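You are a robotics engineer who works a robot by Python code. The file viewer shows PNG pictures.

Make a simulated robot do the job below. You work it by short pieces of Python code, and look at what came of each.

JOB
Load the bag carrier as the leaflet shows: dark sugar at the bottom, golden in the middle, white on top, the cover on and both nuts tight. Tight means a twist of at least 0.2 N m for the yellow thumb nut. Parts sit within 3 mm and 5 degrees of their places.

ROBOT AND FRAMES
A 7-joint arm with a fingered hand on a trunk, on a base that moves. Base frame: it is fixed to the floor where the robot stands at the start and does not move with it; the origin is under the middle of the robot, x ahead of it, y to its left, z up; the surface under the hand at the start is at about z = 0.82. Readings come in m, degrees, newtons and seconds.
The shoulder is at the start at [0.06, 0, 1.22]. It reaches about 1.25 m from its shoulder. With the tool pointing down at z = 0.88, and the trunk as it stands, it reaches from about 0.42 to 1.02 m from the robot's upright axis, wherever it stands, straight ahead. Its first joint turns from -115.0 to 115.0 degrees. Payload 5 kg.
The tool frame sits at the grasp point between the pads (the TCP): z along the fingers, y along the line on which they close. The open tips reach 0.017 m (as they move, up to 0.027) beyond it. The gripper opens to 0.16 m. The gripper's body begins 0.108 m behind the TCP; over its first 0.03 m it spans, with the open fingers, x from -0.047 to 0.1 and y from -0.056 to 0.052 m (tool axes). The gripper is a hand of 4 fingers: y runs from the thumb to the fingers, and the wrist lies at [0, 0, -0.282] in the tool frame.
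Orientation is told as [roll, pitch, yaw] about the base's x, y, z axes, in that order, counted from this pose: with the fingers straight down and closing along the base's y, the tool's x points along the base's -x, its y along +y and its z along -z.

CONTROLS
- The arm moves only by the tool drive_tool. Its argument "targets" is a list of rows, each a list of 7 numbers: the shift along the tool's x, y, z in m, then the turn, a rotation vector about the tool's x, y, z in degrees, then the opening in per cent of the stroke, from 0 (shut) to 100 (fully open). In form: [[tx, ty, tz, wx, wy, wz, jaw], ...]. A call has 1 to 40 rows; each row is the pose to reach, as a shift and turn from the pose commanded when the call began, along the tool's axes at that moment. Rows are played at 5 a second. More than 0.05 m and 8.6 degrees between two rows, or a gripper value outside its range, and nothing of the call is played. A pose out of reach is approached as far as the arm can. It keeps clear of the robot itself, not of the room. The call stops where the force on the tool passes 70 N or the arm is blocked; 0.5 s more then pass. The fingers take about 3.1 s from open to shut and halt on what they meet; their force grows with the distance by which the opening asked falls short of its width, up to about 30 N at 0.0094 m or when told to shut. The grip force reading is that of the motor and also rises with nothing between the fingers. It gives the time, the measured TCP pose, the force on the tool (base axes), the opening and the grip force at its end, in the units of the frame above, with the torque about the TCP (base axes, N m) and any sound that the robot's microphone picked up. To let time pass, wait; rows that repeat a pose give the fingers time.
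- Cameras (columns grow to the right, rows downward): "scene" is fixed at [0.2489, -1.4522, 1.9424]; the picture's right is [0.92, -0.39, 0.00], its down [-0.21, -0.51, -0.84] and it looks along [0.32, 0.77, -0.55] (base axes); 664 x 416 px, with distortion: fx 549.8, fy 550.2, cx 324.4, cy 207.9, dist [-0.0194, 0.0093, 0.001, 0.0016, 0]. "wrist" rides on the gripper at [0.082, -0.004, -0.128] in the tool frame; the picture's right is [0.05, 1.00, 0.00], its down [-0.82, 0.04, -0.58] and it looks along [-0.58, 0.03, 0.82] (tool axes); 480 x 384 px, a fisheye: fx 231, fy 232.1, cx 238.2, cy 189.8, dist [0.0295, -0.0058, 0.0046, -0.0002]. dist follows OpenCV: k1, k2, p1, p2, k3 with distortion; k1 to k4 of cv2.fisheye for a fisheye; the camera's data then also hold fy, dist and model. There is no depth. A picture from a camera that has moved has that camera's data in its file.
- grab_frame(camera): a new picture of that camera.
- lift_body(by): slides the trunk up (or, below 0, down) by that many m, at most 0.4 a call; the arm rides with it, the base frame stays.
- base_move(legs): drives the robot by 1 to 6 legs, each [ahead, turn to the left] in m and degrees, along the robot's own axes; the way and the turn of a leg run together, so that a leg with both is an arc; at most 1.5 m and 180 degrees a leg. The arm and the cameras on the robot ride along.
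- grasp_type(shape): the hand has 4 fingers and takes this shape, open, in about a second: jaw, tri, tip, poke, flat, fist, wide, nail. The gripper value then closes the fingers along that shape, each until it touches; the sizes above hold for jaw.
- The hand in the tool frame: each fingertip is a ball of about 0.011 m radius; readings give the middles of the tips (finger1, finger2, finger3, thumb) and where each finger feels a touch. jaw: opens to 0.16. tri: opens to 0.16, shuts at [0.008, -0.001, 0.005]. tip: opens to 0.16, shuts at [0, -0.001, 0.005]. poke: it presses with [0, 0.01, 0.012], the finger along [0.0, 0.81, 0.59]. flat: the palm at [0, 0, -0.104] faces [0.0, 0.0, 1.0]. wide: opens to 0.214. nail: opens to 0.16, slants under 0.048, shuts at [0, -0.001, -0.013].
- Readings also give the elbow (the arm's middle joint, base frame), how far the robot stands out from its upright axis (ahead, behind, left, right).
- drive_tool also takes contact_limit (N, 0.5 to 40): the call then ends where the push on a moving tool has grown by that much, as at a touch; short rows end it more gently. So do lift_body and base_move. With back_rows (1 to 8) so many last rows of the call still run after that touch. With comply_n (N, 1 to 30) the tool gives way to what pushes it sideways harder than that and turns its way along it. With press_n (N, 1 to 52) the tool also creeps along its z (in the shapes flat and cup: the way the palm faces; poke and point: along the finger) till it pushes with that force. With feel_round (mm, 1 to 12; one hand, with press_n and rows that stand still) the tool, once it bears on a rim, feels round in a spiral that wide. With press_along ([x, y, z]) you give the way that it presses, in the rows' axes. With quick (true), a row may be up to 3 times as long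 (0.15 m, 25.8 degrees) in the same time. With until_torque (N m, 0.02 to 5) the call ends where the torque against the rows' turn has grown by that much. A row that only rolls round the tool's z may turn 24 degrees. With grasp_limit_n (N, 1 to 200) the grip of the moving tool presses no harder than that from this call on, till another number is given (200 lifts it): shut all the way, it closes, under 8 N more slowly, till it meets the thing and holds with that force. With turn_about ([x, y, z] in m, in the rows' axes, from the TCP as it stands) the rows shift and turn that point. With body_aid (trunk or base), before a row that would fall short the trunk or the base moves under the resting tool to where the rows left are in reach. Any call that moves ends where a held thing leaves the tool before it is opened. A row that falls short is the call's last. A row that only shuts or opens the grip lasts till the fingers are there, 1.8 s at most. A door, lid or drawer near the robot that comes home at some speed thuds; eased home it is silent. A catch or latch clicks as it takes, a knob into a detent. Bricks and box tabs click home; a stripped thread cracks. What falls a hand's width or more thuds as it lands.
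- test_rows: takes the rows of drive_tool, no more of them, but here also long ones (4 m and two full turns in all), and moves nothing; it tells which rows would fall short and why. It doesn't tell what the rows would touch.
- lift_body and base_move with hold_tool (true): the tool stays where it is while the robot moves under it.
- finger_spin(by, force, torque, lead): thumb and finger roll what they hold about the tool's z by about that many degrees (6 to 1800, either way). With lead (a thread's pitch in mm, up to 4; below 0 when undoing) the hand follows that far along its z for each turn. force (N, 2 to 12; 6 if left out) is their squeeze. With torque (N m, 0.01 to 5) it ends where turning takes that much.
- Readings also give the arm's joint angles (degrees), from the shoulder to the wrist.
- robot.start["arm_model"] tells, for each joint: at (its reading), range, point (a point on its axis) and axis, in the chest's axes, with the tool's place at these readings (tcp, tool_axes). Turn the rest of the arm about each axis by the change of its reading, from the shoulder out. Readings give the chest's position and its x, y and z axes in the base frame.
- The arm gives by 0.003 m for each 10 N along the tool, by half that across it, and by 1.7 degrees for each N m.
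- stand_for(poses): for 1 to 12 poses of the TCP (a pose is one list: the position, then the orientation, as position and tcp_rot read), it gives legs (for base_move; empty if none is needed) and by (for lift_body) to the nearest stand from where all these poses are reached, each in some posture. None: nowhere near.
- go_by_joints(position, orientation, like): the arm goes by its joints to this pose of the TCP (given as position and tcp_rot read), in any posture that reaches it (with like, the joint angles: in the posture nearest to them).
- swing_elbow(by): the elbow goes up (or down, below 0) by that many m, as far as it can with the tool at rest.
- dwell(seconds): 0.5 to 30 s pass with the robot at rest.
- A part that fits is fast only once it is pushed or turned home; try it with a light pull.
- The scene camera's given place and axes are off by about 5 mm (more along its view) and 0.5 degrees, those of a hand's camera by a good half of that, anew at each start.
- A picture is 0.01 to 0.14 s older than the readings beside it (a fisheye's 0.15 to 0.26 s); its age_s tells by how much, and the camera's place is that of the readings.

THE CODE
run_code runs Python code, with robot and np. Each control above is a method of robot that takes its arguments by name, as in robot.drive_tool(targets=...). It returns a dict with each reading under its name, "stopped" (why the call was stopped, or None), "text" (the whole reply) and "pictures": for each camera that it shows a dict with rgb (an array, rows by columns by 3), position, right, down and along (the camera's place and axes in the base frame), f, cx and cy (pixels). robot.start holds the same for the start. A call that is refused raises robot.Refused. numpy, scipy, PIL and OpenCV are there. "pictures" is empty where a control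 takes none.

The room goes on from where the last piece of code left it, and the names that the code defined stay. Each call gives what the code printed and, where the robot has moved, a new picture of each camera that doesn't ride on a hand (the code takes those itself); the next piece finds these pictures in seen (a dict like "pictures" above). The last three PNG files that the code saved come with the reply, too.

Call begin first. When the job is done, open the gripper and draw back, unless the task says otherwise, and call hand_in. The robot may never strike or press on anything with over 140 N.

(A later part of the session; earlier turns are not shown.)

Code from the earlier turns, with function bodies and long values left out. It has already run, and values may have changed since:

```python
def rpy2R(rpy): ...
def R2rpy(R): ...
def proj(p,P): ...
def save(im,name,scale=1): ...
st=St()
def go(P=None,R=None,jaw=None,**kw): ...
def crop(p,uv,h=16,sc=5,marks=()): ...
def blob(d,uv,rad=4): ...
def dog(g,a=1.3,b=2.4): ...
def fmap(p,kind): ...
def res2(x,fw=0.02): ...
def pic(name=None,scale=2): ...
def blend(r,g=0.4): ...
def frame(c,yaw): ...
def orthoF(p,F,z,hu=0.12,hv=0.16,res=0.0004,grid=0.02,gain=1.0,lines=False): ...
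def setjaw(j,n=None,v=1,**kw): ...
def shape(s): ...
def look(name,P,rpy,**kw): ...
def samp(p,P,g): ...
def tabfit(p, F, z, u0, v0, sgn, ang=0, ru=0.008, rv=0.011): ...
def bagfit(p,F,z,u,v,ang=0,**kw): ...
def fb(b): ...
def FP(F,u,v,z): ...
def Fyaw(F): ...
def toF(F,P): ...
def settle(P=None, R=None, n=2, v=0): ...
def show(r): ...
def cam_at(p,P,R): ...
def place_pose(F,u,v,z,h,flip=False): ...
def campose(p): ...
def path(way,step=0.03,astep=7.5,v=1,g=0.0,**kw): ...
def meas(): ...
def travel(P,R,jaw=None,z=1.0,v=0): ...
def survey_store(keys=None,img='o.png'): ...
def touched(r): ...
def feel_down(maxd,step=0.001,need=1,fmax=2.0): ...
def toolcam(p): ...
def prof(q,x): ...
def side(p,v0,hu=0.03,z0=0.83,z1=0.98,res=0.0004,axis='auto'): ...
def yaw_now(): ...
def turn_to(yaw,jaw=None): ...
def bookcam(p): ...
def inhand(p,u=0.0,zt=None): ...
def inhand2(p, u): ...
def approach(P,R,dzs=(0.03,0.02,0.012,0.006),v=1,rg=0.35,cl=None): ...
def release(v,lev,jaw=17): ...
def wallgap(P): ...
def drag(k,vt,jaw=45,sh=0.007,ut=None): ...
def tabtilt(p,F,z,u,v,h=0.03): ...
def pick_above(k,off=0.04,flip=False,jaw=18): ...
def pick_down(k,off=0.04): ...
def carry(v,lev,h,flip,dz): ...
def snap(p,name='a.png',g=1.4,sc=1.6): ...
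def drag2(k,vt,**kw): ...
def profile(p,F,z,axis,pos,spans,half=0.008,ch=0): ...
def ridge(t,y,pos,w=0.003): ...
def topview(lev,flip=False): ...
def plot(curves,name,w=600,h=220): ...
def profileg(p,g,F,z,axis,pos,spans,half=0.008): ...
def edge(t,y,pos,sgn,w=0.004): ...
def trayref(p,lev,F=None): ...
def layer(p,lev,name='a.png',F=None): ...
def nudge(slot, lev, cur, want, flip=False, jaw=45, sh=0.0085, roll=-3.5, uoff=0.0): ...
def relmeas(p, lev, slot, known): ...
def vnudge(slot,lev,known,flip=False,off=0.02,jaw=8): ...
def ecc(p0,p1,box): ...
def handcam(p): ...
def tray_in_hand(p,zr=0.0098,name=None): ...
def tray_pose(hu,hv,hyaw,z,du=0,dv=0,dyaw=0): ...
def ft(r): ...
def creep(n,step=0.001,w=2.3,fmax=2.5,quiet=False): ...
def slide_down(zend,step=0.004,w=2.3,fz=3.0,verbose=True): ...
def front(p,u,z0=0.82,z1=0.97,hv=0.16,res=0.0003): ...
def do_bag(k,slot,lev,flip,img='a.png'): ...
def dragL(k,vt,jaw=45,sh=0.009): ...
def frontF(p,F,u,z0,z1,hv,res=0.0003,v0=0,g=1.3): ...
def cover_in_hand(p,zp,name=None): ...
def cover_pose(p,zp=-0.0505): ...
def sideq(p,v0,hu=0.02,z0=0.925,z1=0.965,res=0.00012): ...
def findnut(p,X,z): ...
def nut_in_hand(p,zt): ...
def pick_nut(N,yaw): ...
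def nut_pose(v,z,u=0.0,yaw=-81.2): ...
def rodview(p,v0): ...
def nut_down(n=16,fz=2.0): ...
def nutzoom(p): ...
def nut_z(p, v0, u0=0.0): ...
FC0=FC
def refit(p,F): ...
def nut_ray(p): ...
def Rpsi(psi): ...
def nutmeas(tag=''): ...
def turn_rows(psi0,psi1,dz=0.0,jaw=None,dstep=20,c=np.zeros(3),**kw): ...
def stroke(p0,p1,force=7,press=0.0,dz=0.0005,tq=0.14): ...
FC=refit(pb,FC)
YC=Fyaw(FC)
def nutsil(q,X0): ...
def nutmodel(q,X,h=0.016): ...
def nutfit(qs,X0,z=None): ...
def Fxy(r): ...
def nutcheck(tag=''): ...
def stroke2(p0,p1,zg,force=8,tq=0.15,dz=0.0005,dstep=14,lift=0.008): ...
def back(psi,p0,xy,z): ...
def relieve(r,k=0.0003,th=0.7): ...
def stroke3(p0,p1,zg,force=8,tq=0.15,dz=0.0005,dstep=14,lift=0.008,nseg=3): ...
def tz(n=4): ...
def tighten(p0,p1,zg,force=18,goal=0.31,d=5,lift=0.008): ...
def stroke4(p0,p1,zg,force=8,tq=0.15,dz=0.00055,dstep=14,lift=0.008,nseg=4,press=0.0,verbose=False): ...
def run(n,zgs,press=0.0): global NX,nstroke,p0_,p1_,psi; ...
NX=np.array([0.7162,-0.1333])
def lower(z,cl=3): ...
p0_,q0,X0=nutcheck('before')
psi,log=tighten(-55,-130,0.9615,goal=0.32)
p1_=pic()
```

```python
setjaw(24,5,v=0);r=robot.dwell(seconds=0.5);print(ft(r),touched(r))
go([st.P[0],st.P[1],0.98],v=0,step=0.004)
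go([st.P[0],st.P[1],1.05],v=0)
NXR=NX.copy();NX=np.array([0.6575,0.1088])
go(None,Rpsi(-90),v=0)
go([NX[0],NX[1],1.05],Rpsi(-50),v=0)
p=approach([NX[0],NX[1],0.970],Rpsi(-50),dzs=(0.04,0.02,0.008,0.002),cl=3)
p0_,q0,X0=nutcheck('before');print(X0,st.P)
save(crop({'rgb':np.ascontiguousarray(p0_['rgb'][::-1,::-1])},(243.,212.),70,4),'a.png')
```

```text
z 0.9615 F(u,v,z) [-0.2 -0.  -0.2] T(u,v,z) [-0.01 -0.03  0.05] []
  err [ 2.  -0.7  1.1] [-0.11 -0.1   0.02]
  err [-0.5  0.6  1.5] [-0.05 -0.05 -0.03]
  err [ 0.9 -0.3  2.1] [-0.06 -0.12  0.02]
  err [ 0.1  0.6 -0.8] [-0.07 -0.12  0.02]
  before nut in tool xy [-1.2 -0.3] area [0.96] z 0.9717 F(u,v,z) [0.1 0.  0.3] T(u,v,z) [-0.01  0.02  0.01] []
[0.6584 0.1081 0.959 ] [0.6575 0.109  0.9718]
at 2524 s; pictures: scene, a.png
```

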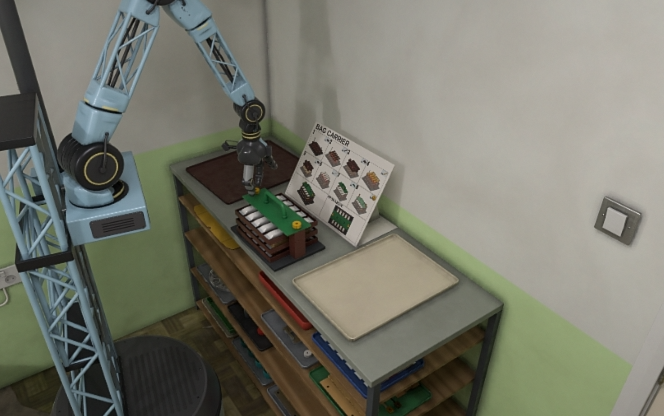

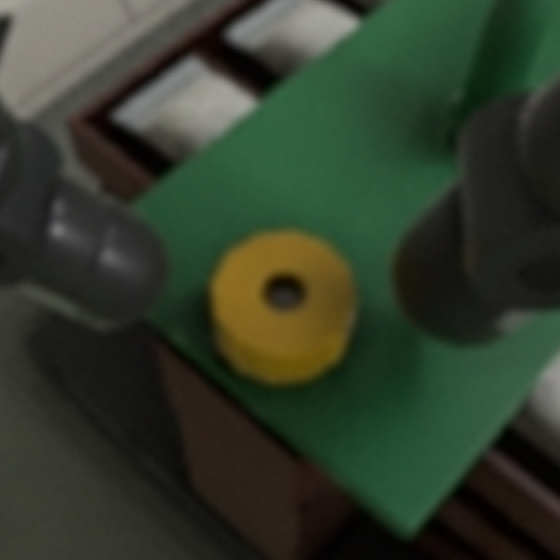

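```python
psi,log=tighten(-50,-110,0.9622,goal=0.30,d=4)
setjaw(24,5,v=0);r=robot.dwell(seconds=0.5);print(ft(r),touched(r))
go([st.P[0],st.P[1],0.98],v=0,step=0.004)
go([st.P[0],st.P[1],1.06],v=0)
```

```text
zero -0.003 [ 0.  -0.2 -0. ] []
  gripped 0.040 z 0.9616 F(u,v,z) [-1.1  0.6 -0.3] T(u,v,z) [ 0.03 -0.03  0.05] w 0.0216 f 17.3 [None, [-0.0009, 0.0128, 0.0062], None, [-0.0002, -0.014, 0.0034]]
   at -54 T 0.133 z 0.9612 F(u,v,z) [-2.1  1.3  0.4] T(u,v,z) [ 0.07 -0.02  0.13] w 0.0216 [[-0.0016, 0.0127, 0.0062], [-0.0008, -0.0138, 0.004]]  
   at -58 T 0.113 z 0.9610 F(u,v,z) [-1.   1.5  0.4] T(u,v,z) [ 0.04 -0.04  0.12] w 0.0215 [[-0.0014, 0.0133, 0.0061], [-0.0018, -0.014, 0.0037]]  
   at -62 T 0.130 z 0.9610 F(u,v,z) [-0.6  1.1  0.1] T(u,v,z) [ 0.06 -0.02  0.12] w 0.0211 [[-0.0011, 0.0132, 0.0062], [-0.0014, -0.0137, 0.0039]]  
   at -66 T 0.147 z 0.9612 F(u,v,z) [-0.3  0.7  0.2] T(u,v,z) [ 0.05 -0.    0.18] w 0.0211 [[-0.0004, 0.0133, 0.0056], [-0.0012, -0.0142, 0.0037]]  
   at -70 T 0.187 z 0.9622 F(u,v,z) [2.  1.8 0.4] T(u,v,z) [ 0.05 -0.03  0.19] w 0.021 [[-0.0005, 0.0129, 0.0059], [0.0003, -0.0128, 0.005]]  
   at -74 T 0.247 z 0.9626 F(u,v,z) [-2.1 -1.5 -0.2] T(u,v,z) [ 0.01 -0.01  0.26] w 0.021 [[-0.0002, 0.0118, 0.0057], [0.0001, -0.0136, 0.0042]]  
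   at -78 T 0.270 z 0.9624 F(u,v,z) [-1.  -0.3 -0. ] T(u,v,z) [ 0.01 -0.02  0.28] w 0.021 [[-0.0007, 0.013, 0.0061], [0.0004, -0.0136, 0.0042]]  
   at -82 T 0.180 z 0.9606 F(u,v,z) [-2.9  2.5  0.8] T(u,v,z) [ 0.02 -0.08  0.16] w 0.021 [[-0.0003, 0.0123, 0.0058], [-0.0019, -0.014, 0.0045]]  
   at -86 T 0.130 z 0.9608 F(u,v,z) [0.  6.  0.6] T(u,v,z) [ 0.03 -0.07  0.15] w 0.0207 [[-0.0024, 0.0129, 0.0067], [-0.0026, -0.0125, 0.0035]]  
z 0.9625 F(u,v,z) [ 0.1 -0.4  0.2] T(u,v,z) [-0.03  0.02 -0.01] []
at 2563 s; pictures: scene
```

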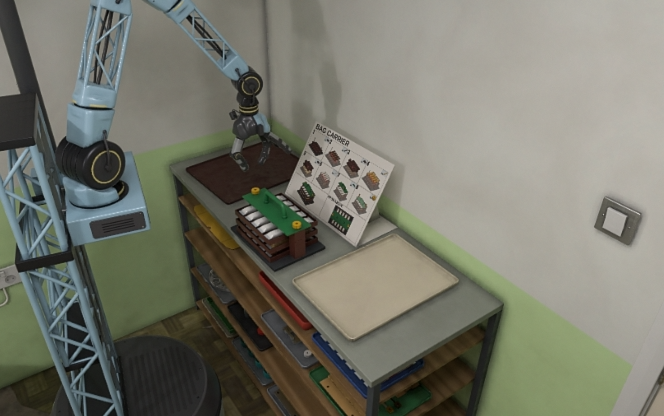

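```python
print(st.last.keys())
from scipy.ndimage import map_coordinates, gaussian_filter1d
def nutangle(q,X0,plot=False):
    # outline of the 12-gon: far top edge and near bottom edge; returns corner angle mod 30 (world), strength
    f=q['rgb'].astype(float);Y=f[:,:,0]-f[:,:,2]
    X=nutfit([q],X0,X0[2])[0];c=q['position'];a0=np.degrees(np.arctan2(c[1]-X[1],c[0]-X[0]))
    out=[];A=[];Rr=[];tot=0
    ph=np.arange(0,30,0.25);score=np.zeros(len(ph))
    for side,z,span in((180,X[2]-0.002,58),(0,X[2]-0.014,58)):
        an=a0+side+np.arange(-span,span+1,1.5);rr=np.arange(0.0095,0.0175,0.0001)
        P=np.stack([X[0]+np.outer(np.cos(np.radians(an)),rr),X[1]+np.outer(np.sin(np.radians(an)),rr),np.full((len(an),len(rr)),z)],-1)
        uv=proj(q,P.reshape(-1,3));v=map_coordinates(Y,[uv[:,1],uv[:,0]],order=3).reshape(len(an),len(rr))
        hi=v[:,:8].mean(1,keepdims=True);lo=v[:,-8:].mean(1,keepdims=True);e=rr[0]+np.clip((v-lo)/(hi-lo),-0.2,1.2).sum(1)*0.0001
        t=(an-an.mean())/span;B=np.stack([t**k for k in range(5)]+[np.cos(np.radians(12*an)),np.sin(np.radians(12*an))],1)
        k=np.linalg.lstsq(B,e*1e3,rcond=None)[0];zc=k[5]+1j*k[6];out.append((round(np.degrees(np.angle(zc))/12%30,1),round(abs(zc),3)));tot+=zc
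    return round(np.degrees(np.angle(tot))/12%30,1),out
print('before recheck',nutangle(q0,[NX[0],NX[1],0.959]))
go([NX[0],NX[1],1.0],Rpsi(-50),v=0)
p=approach([NX[0],NX[1],0.970],Rpsi(-50),dzs=(0.015,0.006,0.002),cl=3)
for i in range(3):
    p2,q2,X2=nutcheck('now');print(X2,nutangle(q2,[NX[0],NX[1],0.959]))
save(np.hstack([orthoF(q,frame(NX,YC),0.957,0.03,0.03,res=0.0001,grid=0.005,gain=1.4) for q in (q0,q2)]),'a.png')
```

```text
dict_keys(['stopped', 'text', 'time_s', 'position', 'tcp_rot', 'wrist_force', 'wrist_torque', 'grip_width', 'finger_force', 'shape', 'fingertips', 'joint angles', 'elbow', "joints allow a turn about the tool's z of", 'trunk travel left (down, up)', 'robot x, y, heading', 'stands out', 'chest position', 'chest axes', 'pictures'])
before recheck (np.float64(16.9), [(np.float64(17.6), np.float64(0.084)), (np.float64(16.3), np.float64(0.096))])
  err [-1.8  2.1 -0.6] [ 0.06  0.22 -0.02]
  err [ 0.8 -0.9 -1.5] [ 0.02  0.21 -0.02]
  err [-0.2 -0.2 -1.1] [0.05 0.22 0.04]
  now nut in tool xy [ 0.4 -0.3] area [0.95] z 0.9711 F(u,v,z) [ 0.3 -0.   0.1] T(u,v,z) [0.   0.04 0.  ] []
[0.657  0.1087 0.959 ] (np.float64(18.9), [(np.float64(18.1), np.float64(0.099)), (np.float64(19.6), np.float64(0.113))])
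  now nut in tool xy [ 0.4 -0.3] area [0.96] z 0.9711 F(u,v,z) [ 0.  -0.   0.2] T(u,v,z) [-0.02 -0.    0.05] []
[0.6569 0.1087 0.959 ] (np.float64(18.2), [(np.float64(17.6), np.float64(0.115)), (np.float64(18.8), np.float64(0.097))])
  now nut in tool xy [ 0.3 -0.3] area [0.95] z 0.9711 F(u,v,z) [-0.1 -0.  -0.3] T(u,v,z) [-0.01  0.02  0.  ] []
[0.657  0.1087 0.959 ] (np.float64(18.1), [(np.float64(17.5), np.float64(0.101)), (np.float64(18.6), np.float64(0.116))])
at 2569 s; pictures: scene, a.png
```

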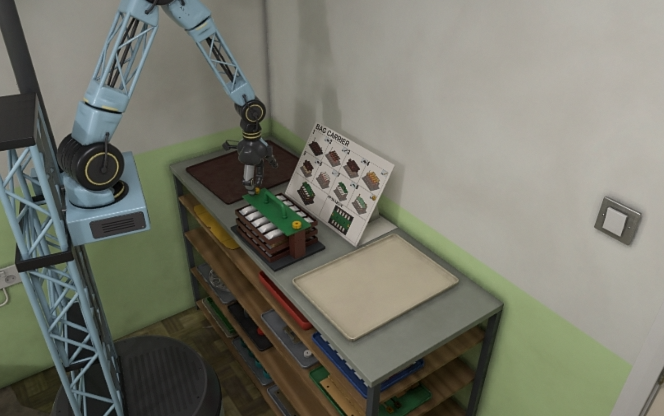

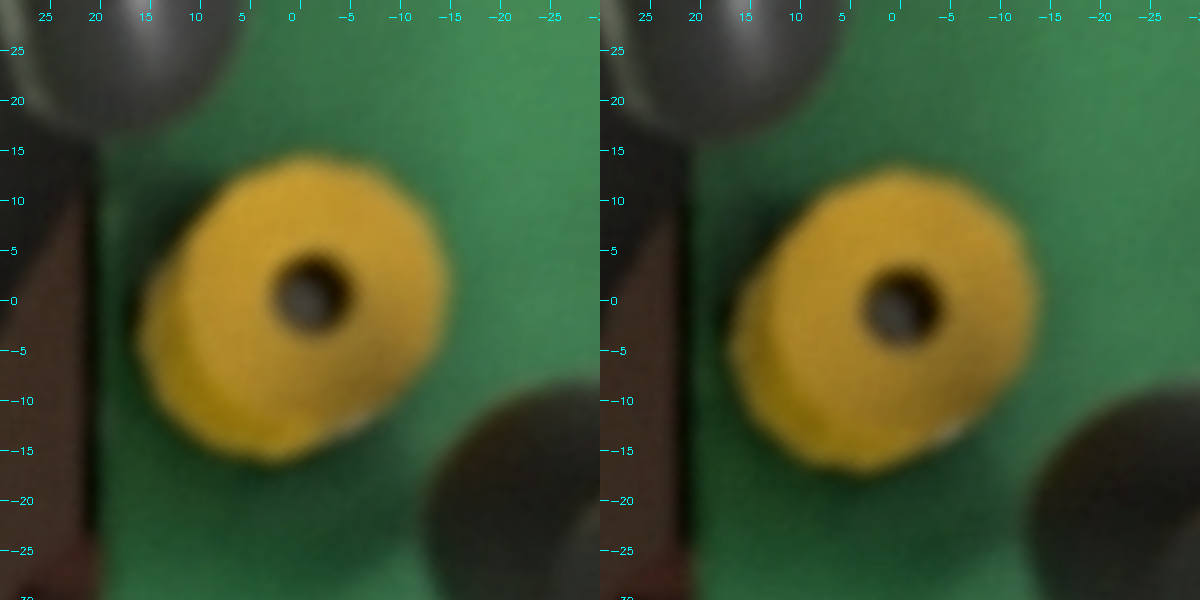

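```python
def nutangle2(q,X0,span=46):
    f=q['rgb'].astype(float);Y=f[:,:,0]-f[:,:,2]
    X=nutfit([q],X0,X0[2])[0];c=q['position'];a0=np.degrees(np.arctan2(c[1]-X[1],c[0]-X[0]));zs=[]
    for side,z in((180,X[2]-0.002),(0,X[2]-0.014)):
        an=a0+side+np.arange(-span,span+1,1.5);rr=np.arange(0.0095,0.0175,0.0001)
        P=np.stack([X[0]+np.outer(np.cos(np.radians(an)),rr),X[1]+np.outer(np.sin(np.radians(an)),rr),np.full((len(an),len(rr)),z)],-1)
        uv=proj(q,P.reshape(-1,3));v=map_coordinates(Y,[uv[:,1],uv[:,0]],order=3).reshape(len(an),len(rr))
        hi=v[:,:8].mean(1,keepdims=True);lo=v[:,-8:].mean(1,keepdims=True);e=rr[0]+np.clip((v-lo)/(hi-lo),-0.2,1.2).sum(1)*0.0001
        t=(an-an.mean())/span;B=np.stack([t**k for k in range(4)]+[np.cos(np.radians(12*an)),np.sin(np.radians(12*an))],1)
        k=np.linalg.lstsq(B,e*1e3,rcond=None)[0];zs.append(k[4]+1j*k[5])
    return np.array(zs)
def ang(n=2):
    z=np.mean([nutangle2(bookcam(pic()),[st.P[0],st.P[1],0.959]) for i in range(n)],0)
    return 'nut %.1f (%.1f/%.1f a %.2f/%.2f)'%(np.degrees(np.angle(z.sum()))/12%30,*(np.degrees(np.angle(z))/12%30),*abs(z))
BASEKEYS=set(st.last.keys())|{'mean force','touch'}
def extra(r): return {k:r[k] for k in r if k not in BASEKEYS} or ''
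def tighten2(p0,p1,zg,force=25,goal=0.30,d=3):
    lower(zg);T0,F0,r=tz(3);print('  zero %.3f'%T0,F0.round(1),touched(r),ang())
    setjaw(0,5,v=0,grasp_limit_n=7);r=robot.dwell(seconds=0.6);relieve(r)
    r=setjaw(0,5,v=0,grasp_limit_n=force);T,F,r=tz(2);print('  gripped %.3f'%T,ft(r),'w',r['grip_width'],'f',r['finger_force'],ang())
    psi=p0
    if len(touched(r))>=2 and np.linalg.norm(F[:2])<3.5 and r['grip_width']>0.016:
        while psi>p1+1e-6:
            relieve(r,th=1.5,k=0.00015)
            r,psi=turn_rows(psi,psi-d,dstep=1.5,until_torque=0.3);s=r['stopped'];e=extra(r);Ti=r['wrist_torque'][2]
            T,F,r=tz(3);print('   at %.0f (yaw %.1f) T %.2f -> %.3f'%(psi,r['tcp_rot'][2],Ti,T),ft(r),'w',r['grip_width'],'f',r['finger_force'],ang(),s or '',e,extra(r))
            if T>goal or s or len(touched(r))<2 or np.linalg.norm(F[:2])>5: break
    return psi
go([0.657,0.1087,st.P[2]],v=0)
psi=tighten2(-50,-86,0.9622)
p1_=pic();save(crop({'rgb':np.ascontiguousarray(p1_['rgb'][::-1,::-1])},(243.,212.),70,4),'a.png')
```

```text
zero -0.020 [-0.1 -0.   0. ] [] nut 19.2 (19.8/18.6 a 0.11/0.10)
  gripped 0.075 z 0.9617 F(u,v,z) [ 0.4 -0.6 -0.4] T(u,v,z) [-0.   -0.04  0.08] w 0.0215 f 25.1 nut 18.3 (17.6/19.0 a 0.10/0.10)
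   at -53 (yaw -38.8) T 0.10 -> 0.127 z 0.9617 F(u,v,z) [ 1.3 -2.6  0.7] T(u,v,z) [-0.01  0.    0.11] w 0.0216 f 24.7 nut 18.5 (17.7/19.4 a 0.14/0.11)  {"joints allow a turn about the tool's z of": [270.0, -190.0]} 
   at -56 (yaw -41.8) T 0.13 -> 0.127 z 0.9617 F(u,v,z) [-0.1 -3.8  0.6] T(u,v,z) [-0.02  0.01  0.14] w 0.0215 f 25.4 nut 17.9 (17.6/18.4 a 0.12/0.09)  {"joints allow a turn about the tool's z of": [270.0, -200.0]} 
   at -59 (yaw -44.6) T 0.14 -> 0.140 z 0.9641 F(u,v,z) [-0.4 -2.3  0.6] T(u,v,z) [-0.03  0.02  0.14] w 0.021 f 25.3 nut 17.6 (17.5/17.8 a 0.10/0.07)  {"joints allow a turn about the tool's z of": [270.0, -200.0]} 
   at -62 (yaw -47.8) T 0.16 -> 0.140 z 0.9642 F(u,v,z) [-0.7 -1.4  0. ] T(u,v,z) [-0.01 -0.03  0.14] w 0.0209 f 24.9 nut 17.9 (16.7/19.1 a 0.11/0.10)  {"joints allow a turn about the tool's z of": [260.0, -200.0]} 
   at -65 (yaw -50.5) T 0.15 -> 0.160 z 0.9644 F(u,v,z) [-1.9 -1.9  0.2] T(u,v,z) [-0.03 -0.    0.14] w 0.0213 f 24.4 nut 16.8 (16.1/18.3 a 0.13/0.06)  {"joints allow a turn about the tool's z of": [260.0, -210.0]} 
   at -68 (yaw -53.7) T 0.15 -> 0.150 z 0.9629 F(u,v,z) [ 1.5 -0.2 -0.6] T(u,v,z) [-0.04  0.02  0.15] w 0.0209 f 25.0 nut 18.2 (16.6/20.3 a 0.13/0.09)  {"joints allow a turn about the tool's z of": [260.0, -210.0]} 
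   at -71 (yaw -56.5) T 0.19 -> 0.200 z 0.9627 F(u,v,z) [-0.4 -0.5  1.6] T(u,v,z) [0.03 0.07 0.19] w 0.0209 f 24.7 nut 17.4 (16.9/18.4 a 0.13/0.07)  {"joints allow a turn about the tool's z of": [250.0, -210.0]} 
   at -74 (yaw -59.3) T 0.26 -> 0.257 z 0.9628 F(u,v,z) [-0.1 -0.2  1.4] T(u,v,z) [-0.    0.07  0.24] w 0.0209 f 25.1 nut 16.6 (15.9/18.0 a 0.12/0.06)  {"joints allow a turn about the tool's z of": [250.0, -220.0]} 
   at -77 (yaw -62.4) T 0.30 -> 0.320 z 0.9627 F(u,v,z) [-0.9 -1.   3.5] T(u,v,z) [0.   0.02 0.31] w 0.0209 f 25.5 nut 16.3 (13.8/19.5 a 0.13/0.11)  {"joints allow a turn about the tool's z of": [250.0, -220.0]}
at 2602 s; pictures: scene, a.png
```

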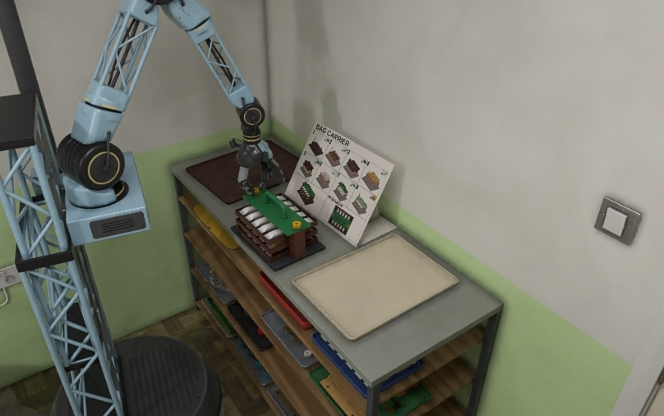

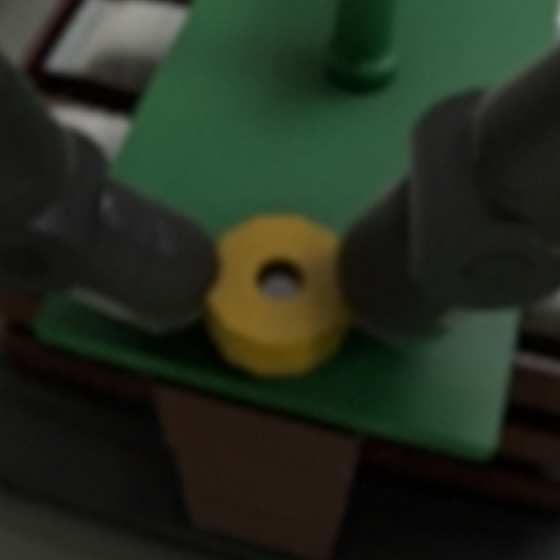

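```python
r,psi=turn_rows(psi,psi+4,dstep=2)
setjaw(24,5,v=0);r=robot.dwell(seconds=0.5);print(ft(r),touched(r))
go([st.P[0],st.P[1],0.972],v=0,step=0.004);robot.dwell(seconds=0.5);print(ang(3))
go([st.P[0],st.P[1],1.08],v=0)
go(FP(FC,0,0,1.09),Rpsi(0),v=0)
shape('jaw');setjaw(100,12,v=0)
go(FP(FC,0.035,0,1.075),rpy2R([0,18,YC]),100,v=0);Pm,Rm,pT0,r=meas()
FC=refit(pT0,FC);YC=Fyaw(FC)
snap(pT0,'b.png',g=1.2,sc=2)
save(orthoF(pT0,FC,0.916,0.11,0.16,gain=1.4,res=0.0003),'a.png')
```

```text
z 0.9619 F(u,v,z) [-0.1  0.2 -0.2] T(u,v,z) [ 0.02  0.   -0.01] []
nut 18.0 (17.5/18.6 a 0.09/0.07)
carrier [ 0.6866 -0.0101  0.    ] 13.80018575318375 cover length 0.2775000000000001
at 2615 s; pictures: scene, b.png, a.png
```

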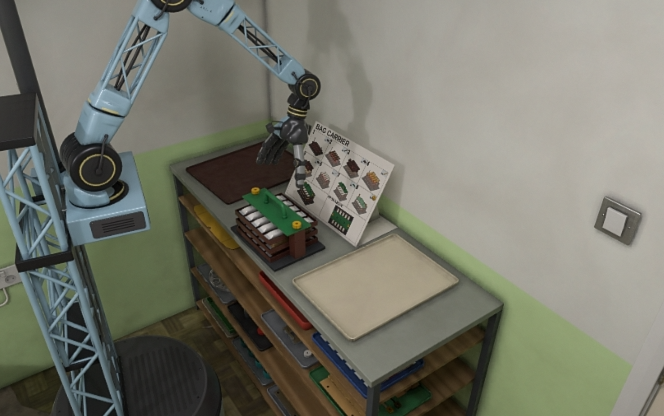

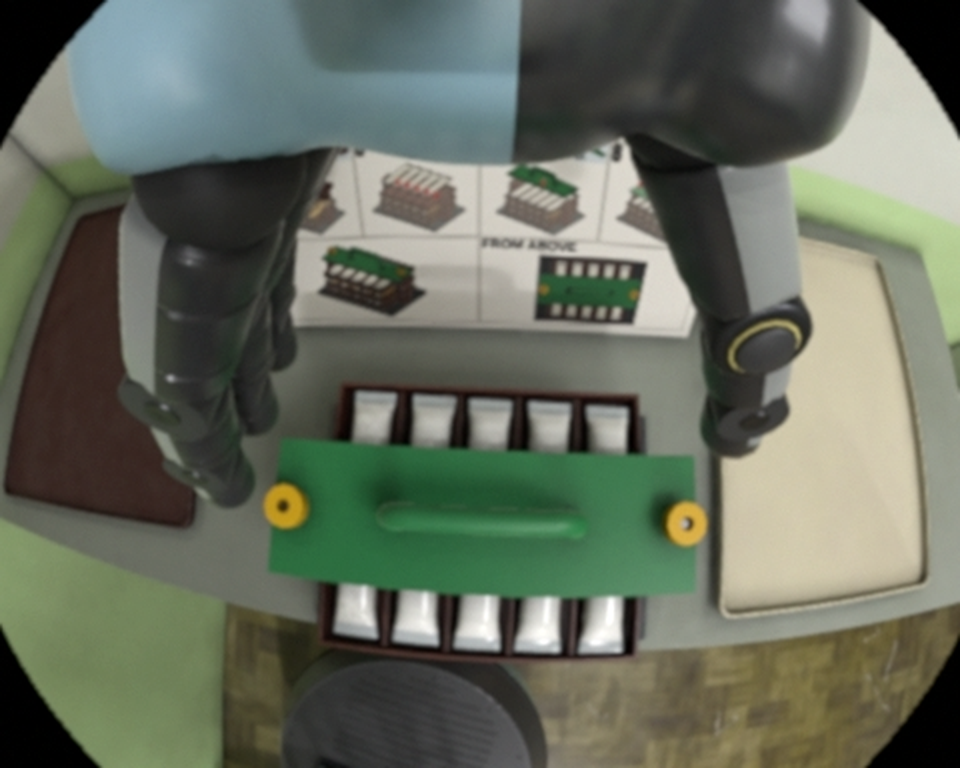

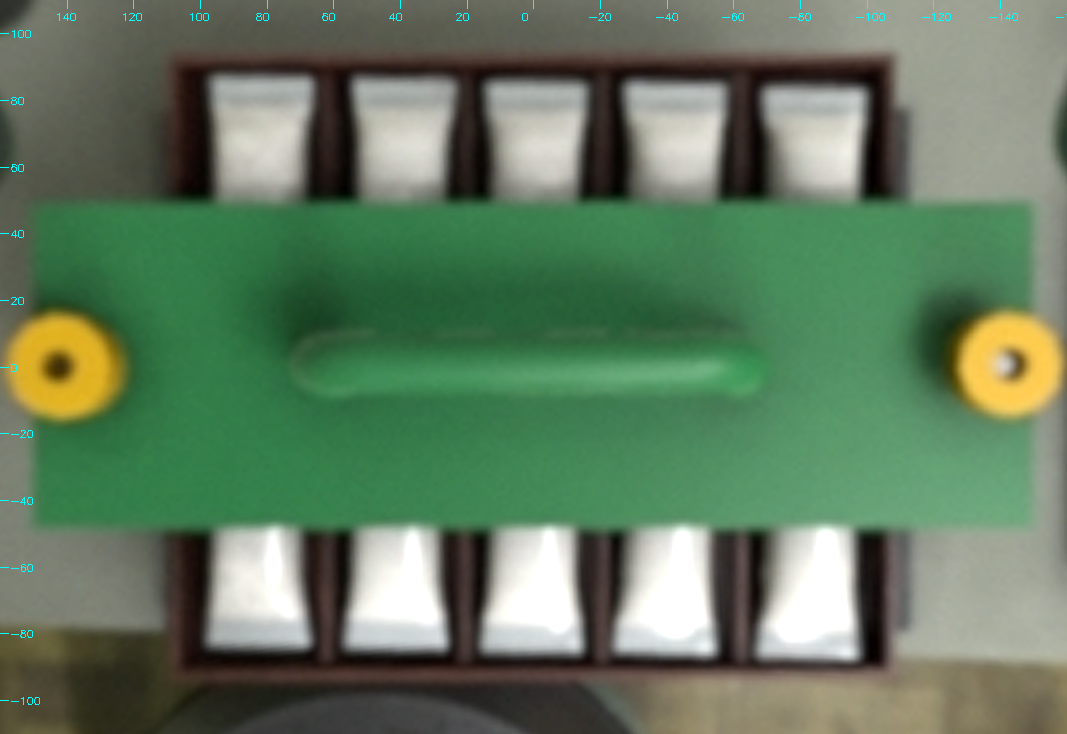

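```python
FC=frame([0.6866,-0.0113],13.8);YC=13.8
go(FP(FC,0,0,1.09),Rpsi(0),v=0);setjaw(30,v=0)
go(FP(FC,0,0,1.07),Rpsi(-90),v=0)
p=approach(FP(FC,0,0,1.01),Rpsi(-90),dzs=(0.04,0.02,0.008,0.0),cl=3)
r=go(FP(FC,0,0,0.984),v=0,step=0.004,contact_limit=3);r=robot.dwell(seconds=0.6);show(r);print(r['fingertips'])
pH=pic();snap(pH,'a.png',g=1.3)
```

```text
err [-1.4 -0.7  1. ] [-0.03  0.01  0.01]
  err [0.4 0.8 0.6] [-0.04  0.05  0.01]
  err [ 1.3 -0.5  0.9] [-0.05  0.08  0.01]
  err [0.6 0.2 0.7] [-0.03  0.03 -0.05]
   [0.6879, -0.0117, 0.9837] w 0.0489 f 0.0 F [-0.18, 0.06, 0.06] touch None 
[[0.0298, 0.0335, 0.0057], [-0.0002, 0.034, 0.0066], [-0.0301, 0.0339, 0.0063], [-0.0001, -0.0371, 0.0038]]
at 2632 s; pictures: scene, a.png
```

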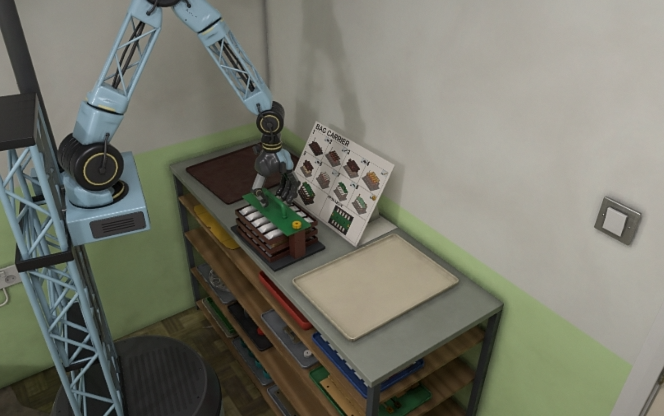

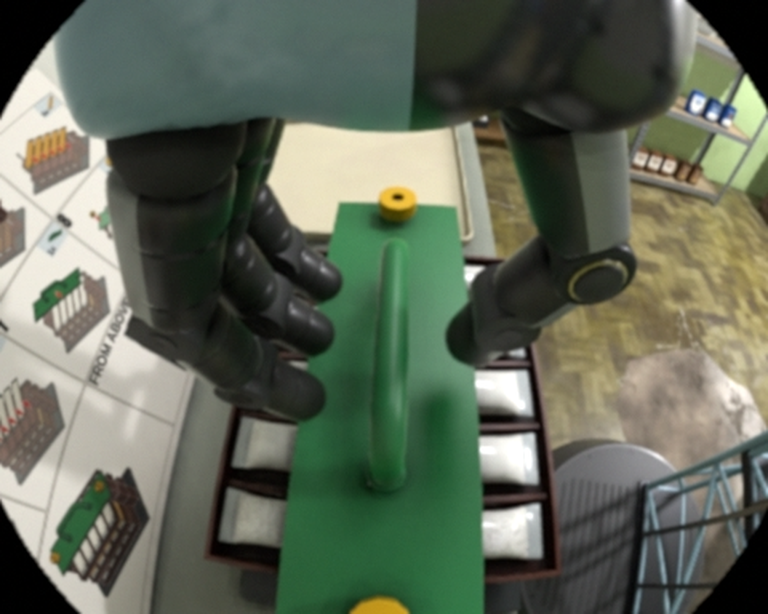

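```python
go(st.P+[0,0,0.0025],v=0)
r=setjaw(0,10,v=0,grasp_limit_n=6);r=robot.dwell(seconds=0.8);print(ft(r),r['grip_width'],r['touch']);relieve(r)
r=setjaw(0,6,v=0,grasp_limit_n=24);r=robot.dwell(seconds=0.8);print(ft(r),r['grip_width'],r['finger_force'],r['touch'])
ZH=st.P[2];pH0=pic()
for i in range(7):
    relieve(r,k=0.0002,th=1.0)
    go(st.P+[0,0,0.001],v=0);r=robot.dwell(seconds=0.6);print('%.4f'%st.P[2],ft(r),r['grip_width'],[None if t is None else t[2] for t in r['touch']])
pH1=pic();save(np.hstack([pH0['rgb'][::-1,::-1],pH1['rgb'][::-1,::-1]]),'a.png',1.4)
```

```text
Traceback (most recent call last):
  File "code133", line 2, in <module>
    r=setjaw(0,10,v=0,grasp_limit_n=6);r=robot.dwell(seconds=0.8);print(ft(r),r['grip_width'],r['touch']);relieve(r)
                                                                                              ~^^^^^^^^^
KeyError: 'touch'
at 2637 s; hardest force stop 85 N; pictures: scene
```

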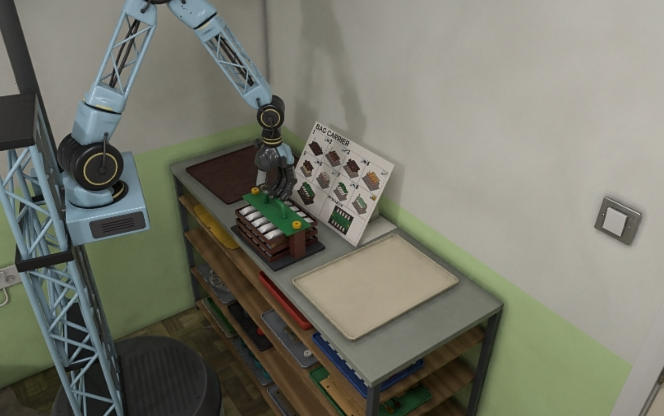

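```python
print(st.last['text']);print('---');print(r['text']);print(st.P,R2rpy(st.R),st.jaw)
p=pic();save(np.hstack([pH['rgb'][::-1,::-1],p['rgb'][::-1,::-1]]),'a.png',1.5)
```

```text
time_s: 2636.2
position: [0.6896, -0.0133, 1.0031]
tcp_rot: [0.3, 0.2, -76.3]
wrist_force: [-1.0, 1.0, 37.2]
mean force: [1.01, 0.52, 5.75]
wrist_torque: [0.25, -0.02, -0.12]
grip_width: 0.0013
finger_force: 5.9
shape: jaw
fingertips: [[0.0301, 0.0072, 0.0054], [0.0001, 0.0087, 0.0064], [-0.0304, 0.0085, 0.0057], [-0.0001, -0.0106, 0.0019]]
joint angles: [-20.0, 26.5, -24.7, 125.7, 21.3, 31.5, -34.6]
elbow: [0.4264, 0.0718, 1.6586]
joints allow a turn about the tool's z of: [250.0, -220.0]
trunk travel left (down, up): [-0.582, 0.408]
robot x, y, heading: [0.1168, 0.0016, -0.2]
stands out: [0.644, 0.31, 0.35, 0.35]
chest position: [0.1164, -0.0, 1.2269]
chest axes: [[1.0, -0.0042, 0.0007], [0.0042, 1.0, -0.0001], [-0.0007, 0.0001, 1.0]]
stops so far: 1, the hardest at 85 N
stopped in row 10: the force on the tool passed its limit at 85 N (the readings are from after the stop); the commanded pose is now the measured one
---
time_s: 2637.2
position: [0.6898, -0.0135, 1.0033]
tcp_rot: [0.2, 0.2, -76.3]
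wrist_force: [3.5, 1.0, 3.9]
mean force: [0.94, 0.49, 20.26]
wrist_torque: [0.03, 0.24, -0.01]
grip_width: 0.0012
finger_force: 5.6
shape: jaw
fingertips: [[0.0303, 0.0064, 0.0043], [0.0001, 0.0087, 0.0064], [-0.0304, 0.0085, 0.0057], [-0.0005, -0.0101, 0.0018]]
joint angles: [-20.0, 26.5, -24.8, 125.7, 21.2, 31.6, -34.6]
elbow: [0.4264, 0.0718, 1.6586]
trunk travel left (down, up): [-0.582, 0.408]
robot x, y, heading: [0.1169, 0.0016, -0.2]
stands out: [0.644, 0.31, 0.35, 0.35]
chest position: [0.1166, -0.0, 1.2271]
chest axes: [[1.0, -0.0042, 0.0006], [0.0042, 1.0, -0.0001], [-0.0006, 0.0001, 1.0]]
stops so far: 1, the hardest at 85 N
[ 0.6896 -0.0133  1.0031] [  0.3   0.2 -76.3] 0
at 2637 s; pictures: a.png
```

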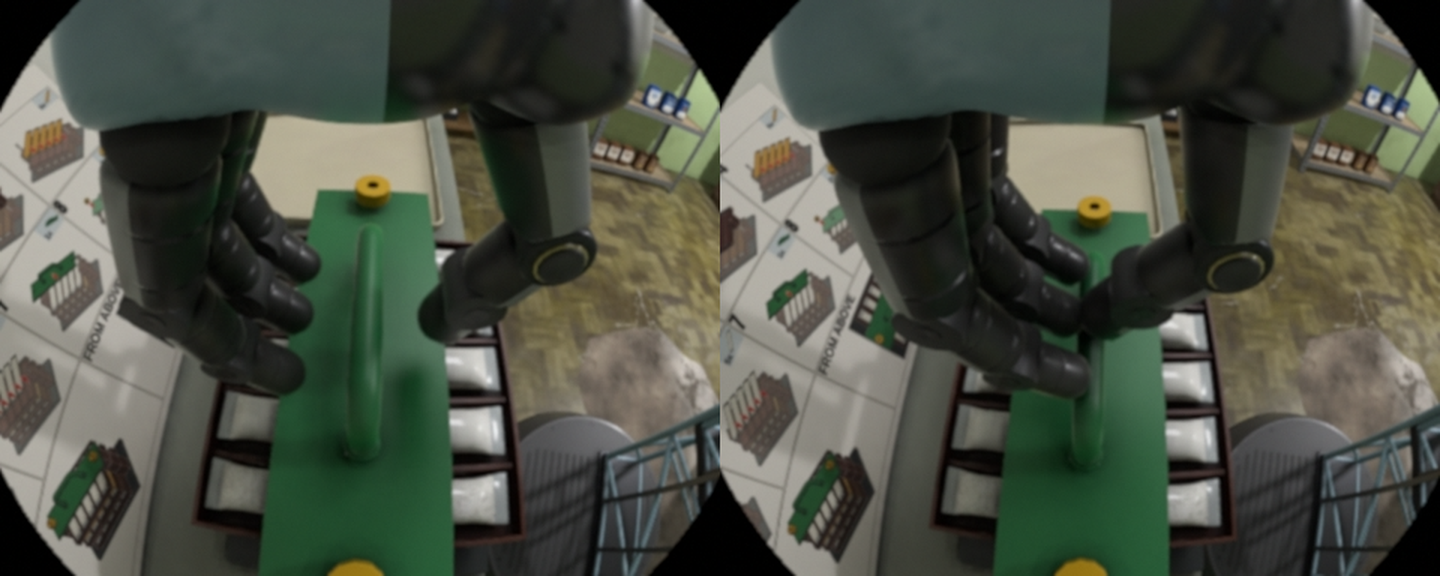

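```python
r=go(st.P+[0,0,0.03],v=0,step=0.01);r=robot.dwell(seconds=0.8);print(ft(r),r['stopped'],extra(r))
setjaw(30,v=0)
go(FP(FC,0,0,1.09),Rpsi(-90),v=0)
go(None,Rpsi(0),v=0);setjaw(100,12,v=0)
go(FP(FC,0.035,0,1.075),rpy2R([0,18,YC]),100,v=0);Pm,Rm,pT1,r=meas()
FC=refit(pT1,FC);YC=Fyaw(FC)
save(orthoF(pT1,FC,0.916,0.11,0.16,gain=1.4,res=0.0003),'a.png')
```

```text
z 1.0275 F(u,v,z) [0.1 0.2 0.4] T(u,v,z) [0.01 0.02 0.02] None {'stops so far': '1, the hardest at 85 N'}
carrier [ 0.6874 -0.0102  0.    ] 13.812190591385763 cover length 0.2794
at 2651 s; pictures: scene, a.png
```

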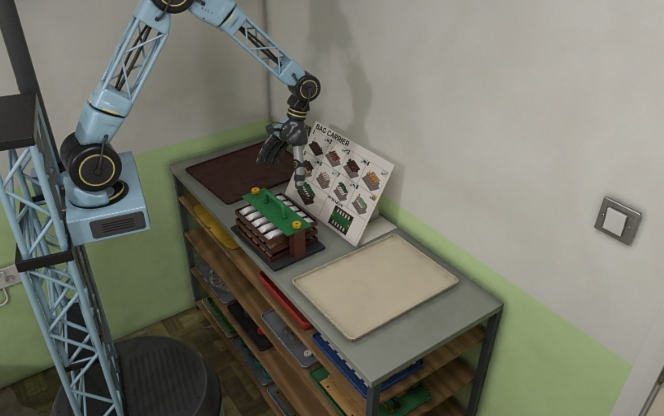

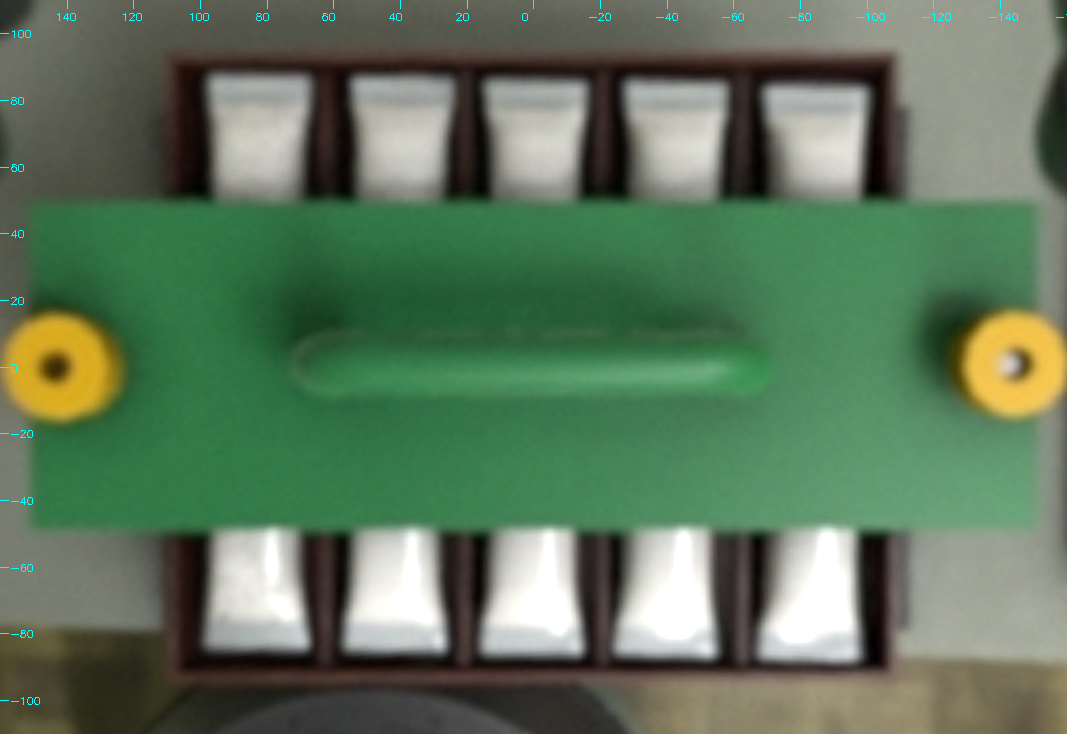

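```python
NL=np.array([0.6573,0.1088]);TL=FP(FC0,0,0.124,0)[:2];TR=FP(FC0,0,-0.124,0)[:2];print(TL,TR)
go(FP(FC,0,0,1.09),Rpsi(0),v=0)
shape('tip');setjaw(24,v=0)
go([NL[0],NL[1],1.05],Rpsi(-72),v=0)
p=approach([NL[0],NL[1],0.970],Rpsi(-72),dzs=(0.04,0.02,0.008,0.002),cl=3)
ZT=0.959
p0_,q0,X0=nutcheck('before');print(X0,st.P,ang(3))
save(crop({'rgb':np.ascontiguousarray(p0_['rgb'][::-1,::-1])},(243.,212.),70,4),'a.png')
```

```text
[0.6814 0.1222] [ 0.7194 -0.1229]
  err [ 1.8  1.6 -5.5] [-0.4   0.05 -0.08]
  err [-2.4 -0.1 -2.1] [-0.44  0.09 -0.14]
  err [ 1.1  0.2 -1.5] [ 0.02 -0.08 -0.1 ]
  err [-0.4  2.1 -0. ] [ 0.03 -0.09 -0.09]
  before nut in tool xy [-1.6 -0.7] area [0.94] z 0.9724 F(u,v,z) [ 0.1  0.3 -0.2] T(u,v,z) [-0.03  0.02 -0.01] []
[0.6574 0.1076 0.959 ] [0.6572 0.1094 0.972 ] nut 17.4 (16.5/18.8 a 0.12/0.07)
at 2666 s; pictures: scene, a.png
```

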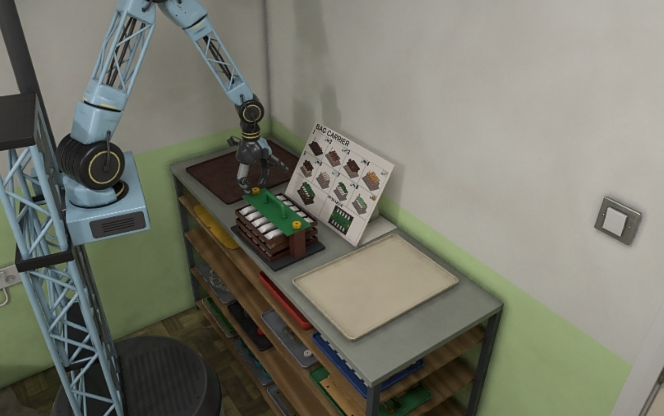

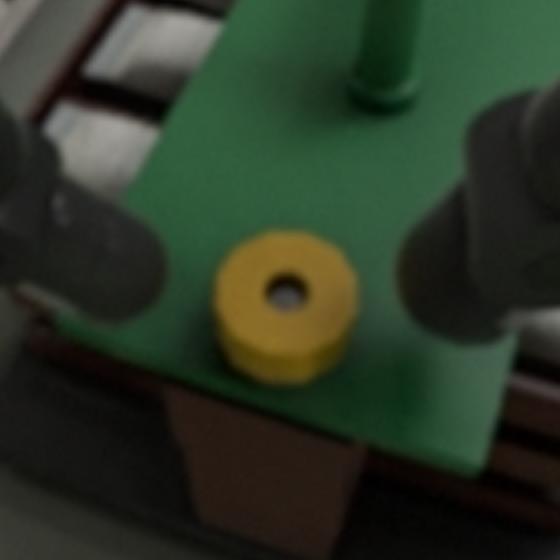

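```python
def drag(D,dyaw,n,force=14):
    setjaw(0,5,v=0,grasp_limit_n=7);r=robot.dwell(seconds=0.6);print('  grip',ft(r),r['grip_width'],touched(r));relieve(r)
    if len(touched(r))<2 or st.last['stopped']: print('bad grip');return False
    r=setjaw(0,4,v=0,grasp_limit_n=force);r=robot.dwell(seconds=0.6);print('  grip',ft(r),r['grip_width'],touched(r))
    P0=st.P.copy();y0=R2rpy(st.R)[2]
    for i in range(1,n+1):
        r=go(P0+np.array([D[0],D[1],0])*i/n,rpy2R([0,0,y0+dyaw*i/n]),v=0,step=0.001,contact_limit=10);s=r['stopped']
        r=robot.dwell(seconds=0.5);st.last=r;print('   ',i,ft(r),r['grip_width'],touched(r),np.array(r['fingertips'])[[1,3],1],s or '')
        if s or np.linalg.norm(r['mean force'])>9 or len(touched(r))<2: return False
    return True
go([0.6573,0.1086,st.P[2]],v=0)
lower(0.9622)
ok=drag(TL+[0.0025,0.0004]-NL,-6.5,8)
p=pic();snap(p,'a.png')
```

```text
grip z 0.9615 F(u,v,z) [0.7 0.4 0.2] T(u,v,z) [0.02 0.   0.03] 0.0206 [1, 3]
  grip z 0.9612 F(u,v,z) [-0.3 -0.6  0.3] T(u,v,z) [ 0.01 -0.01 -0.01] 0.0207 [1, 3]
    1 z 0.9621 F(u,v,z) [-6.  -0.8  0.8] T(u,v,z) [-0.01  0.03  0.06] 0.0202 [1, 3] [ 0.0183 -0.0255] 
    2 z 0.9629 F(u,v,z) [-8.9 -2.4  1.2] T(u,v,z) [-0.01  0.05  0.05] 0.0202 [1, 3] [ 0.0176 -0.026 ]
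at 2677 s; pictures: scene, a.png
```

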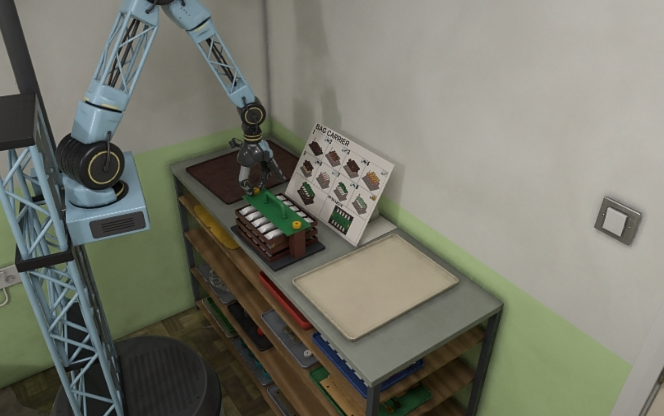

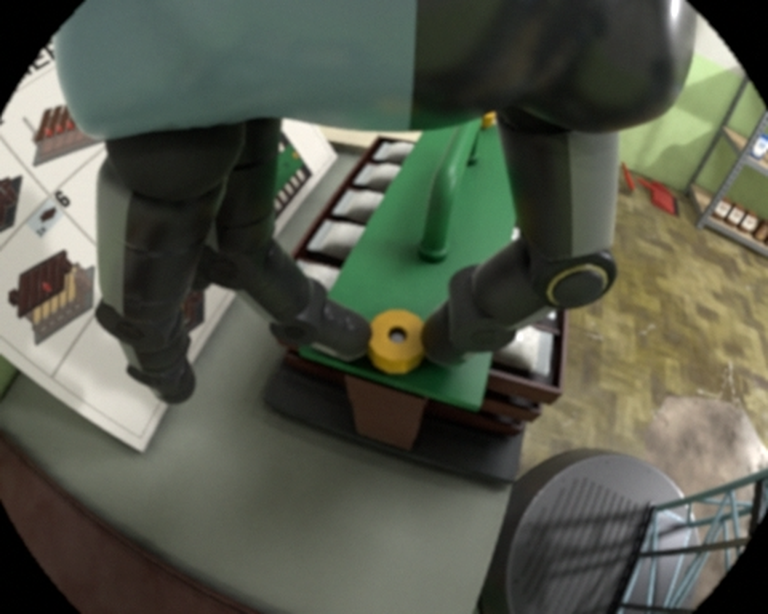

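```python
D=(TL+[0.0025,0.0004]-NL)/8;ims=[]
def baseview():
    Pm,Rm,p,r=meas();return orthoF(p,frame(FP(FC,0,0.14,0),YC),0.822,0.12,0.06,res=0.0004,grid=0.02,gain=1.8),r
im,r=baseview();ims.append(im);print(ft(r),r['position'])
for i in range(2):
    r=go(st.P+[D[0],D[1],0],rpy2R([0,0,R2rpy(st.R)[2]-0.8]),v=0,step=0.001,contact_limit=6);s=r['stopped']
    im,r=baseview();ims.append(im);print(ft(r),r['position'],r['grip_width'],r['touch'],np.array(r['fingertips'])[[1,3],1],s or '')
    if s or np.linalg.norm(r['mean force'])>14 or r['mean force'][2]>4: break
save(np.hstack(ims),'a.png',1.3)
```

```text
z 0.9629 F(u,v,z) [-8.5 -2.5  0.7] T(u,v,z) [0.01 0.08 0.05] [0.6602, 0.1092, 0.9629]
z 0.9621 F(u,v,z) [-11.   -2.8   0.6] T(u,v,z) [-0.01  0.07  0.  ] [0.6628, 0.1113, 0.9621] 0.0202 [None, [-0.0006, 0.0077, 0.0058], None, [-0.0004, -0.0179, 0.0053]] [ 0.0159 -0.0264] 
z 0.9633 F(u,v,z) [-10.7  -1.4   0.5] T(u,v,z) [-0.01  0.03  0.04] [0.666, 0.1125, 0.9633] 0.0194 [None, [0.0006, 0.008, 0.0061], None, [0.0011, -0.0179, 0.0048]] [ 0.0159 -0.0264]
at 2681 s; pictures: scene, a.png
```

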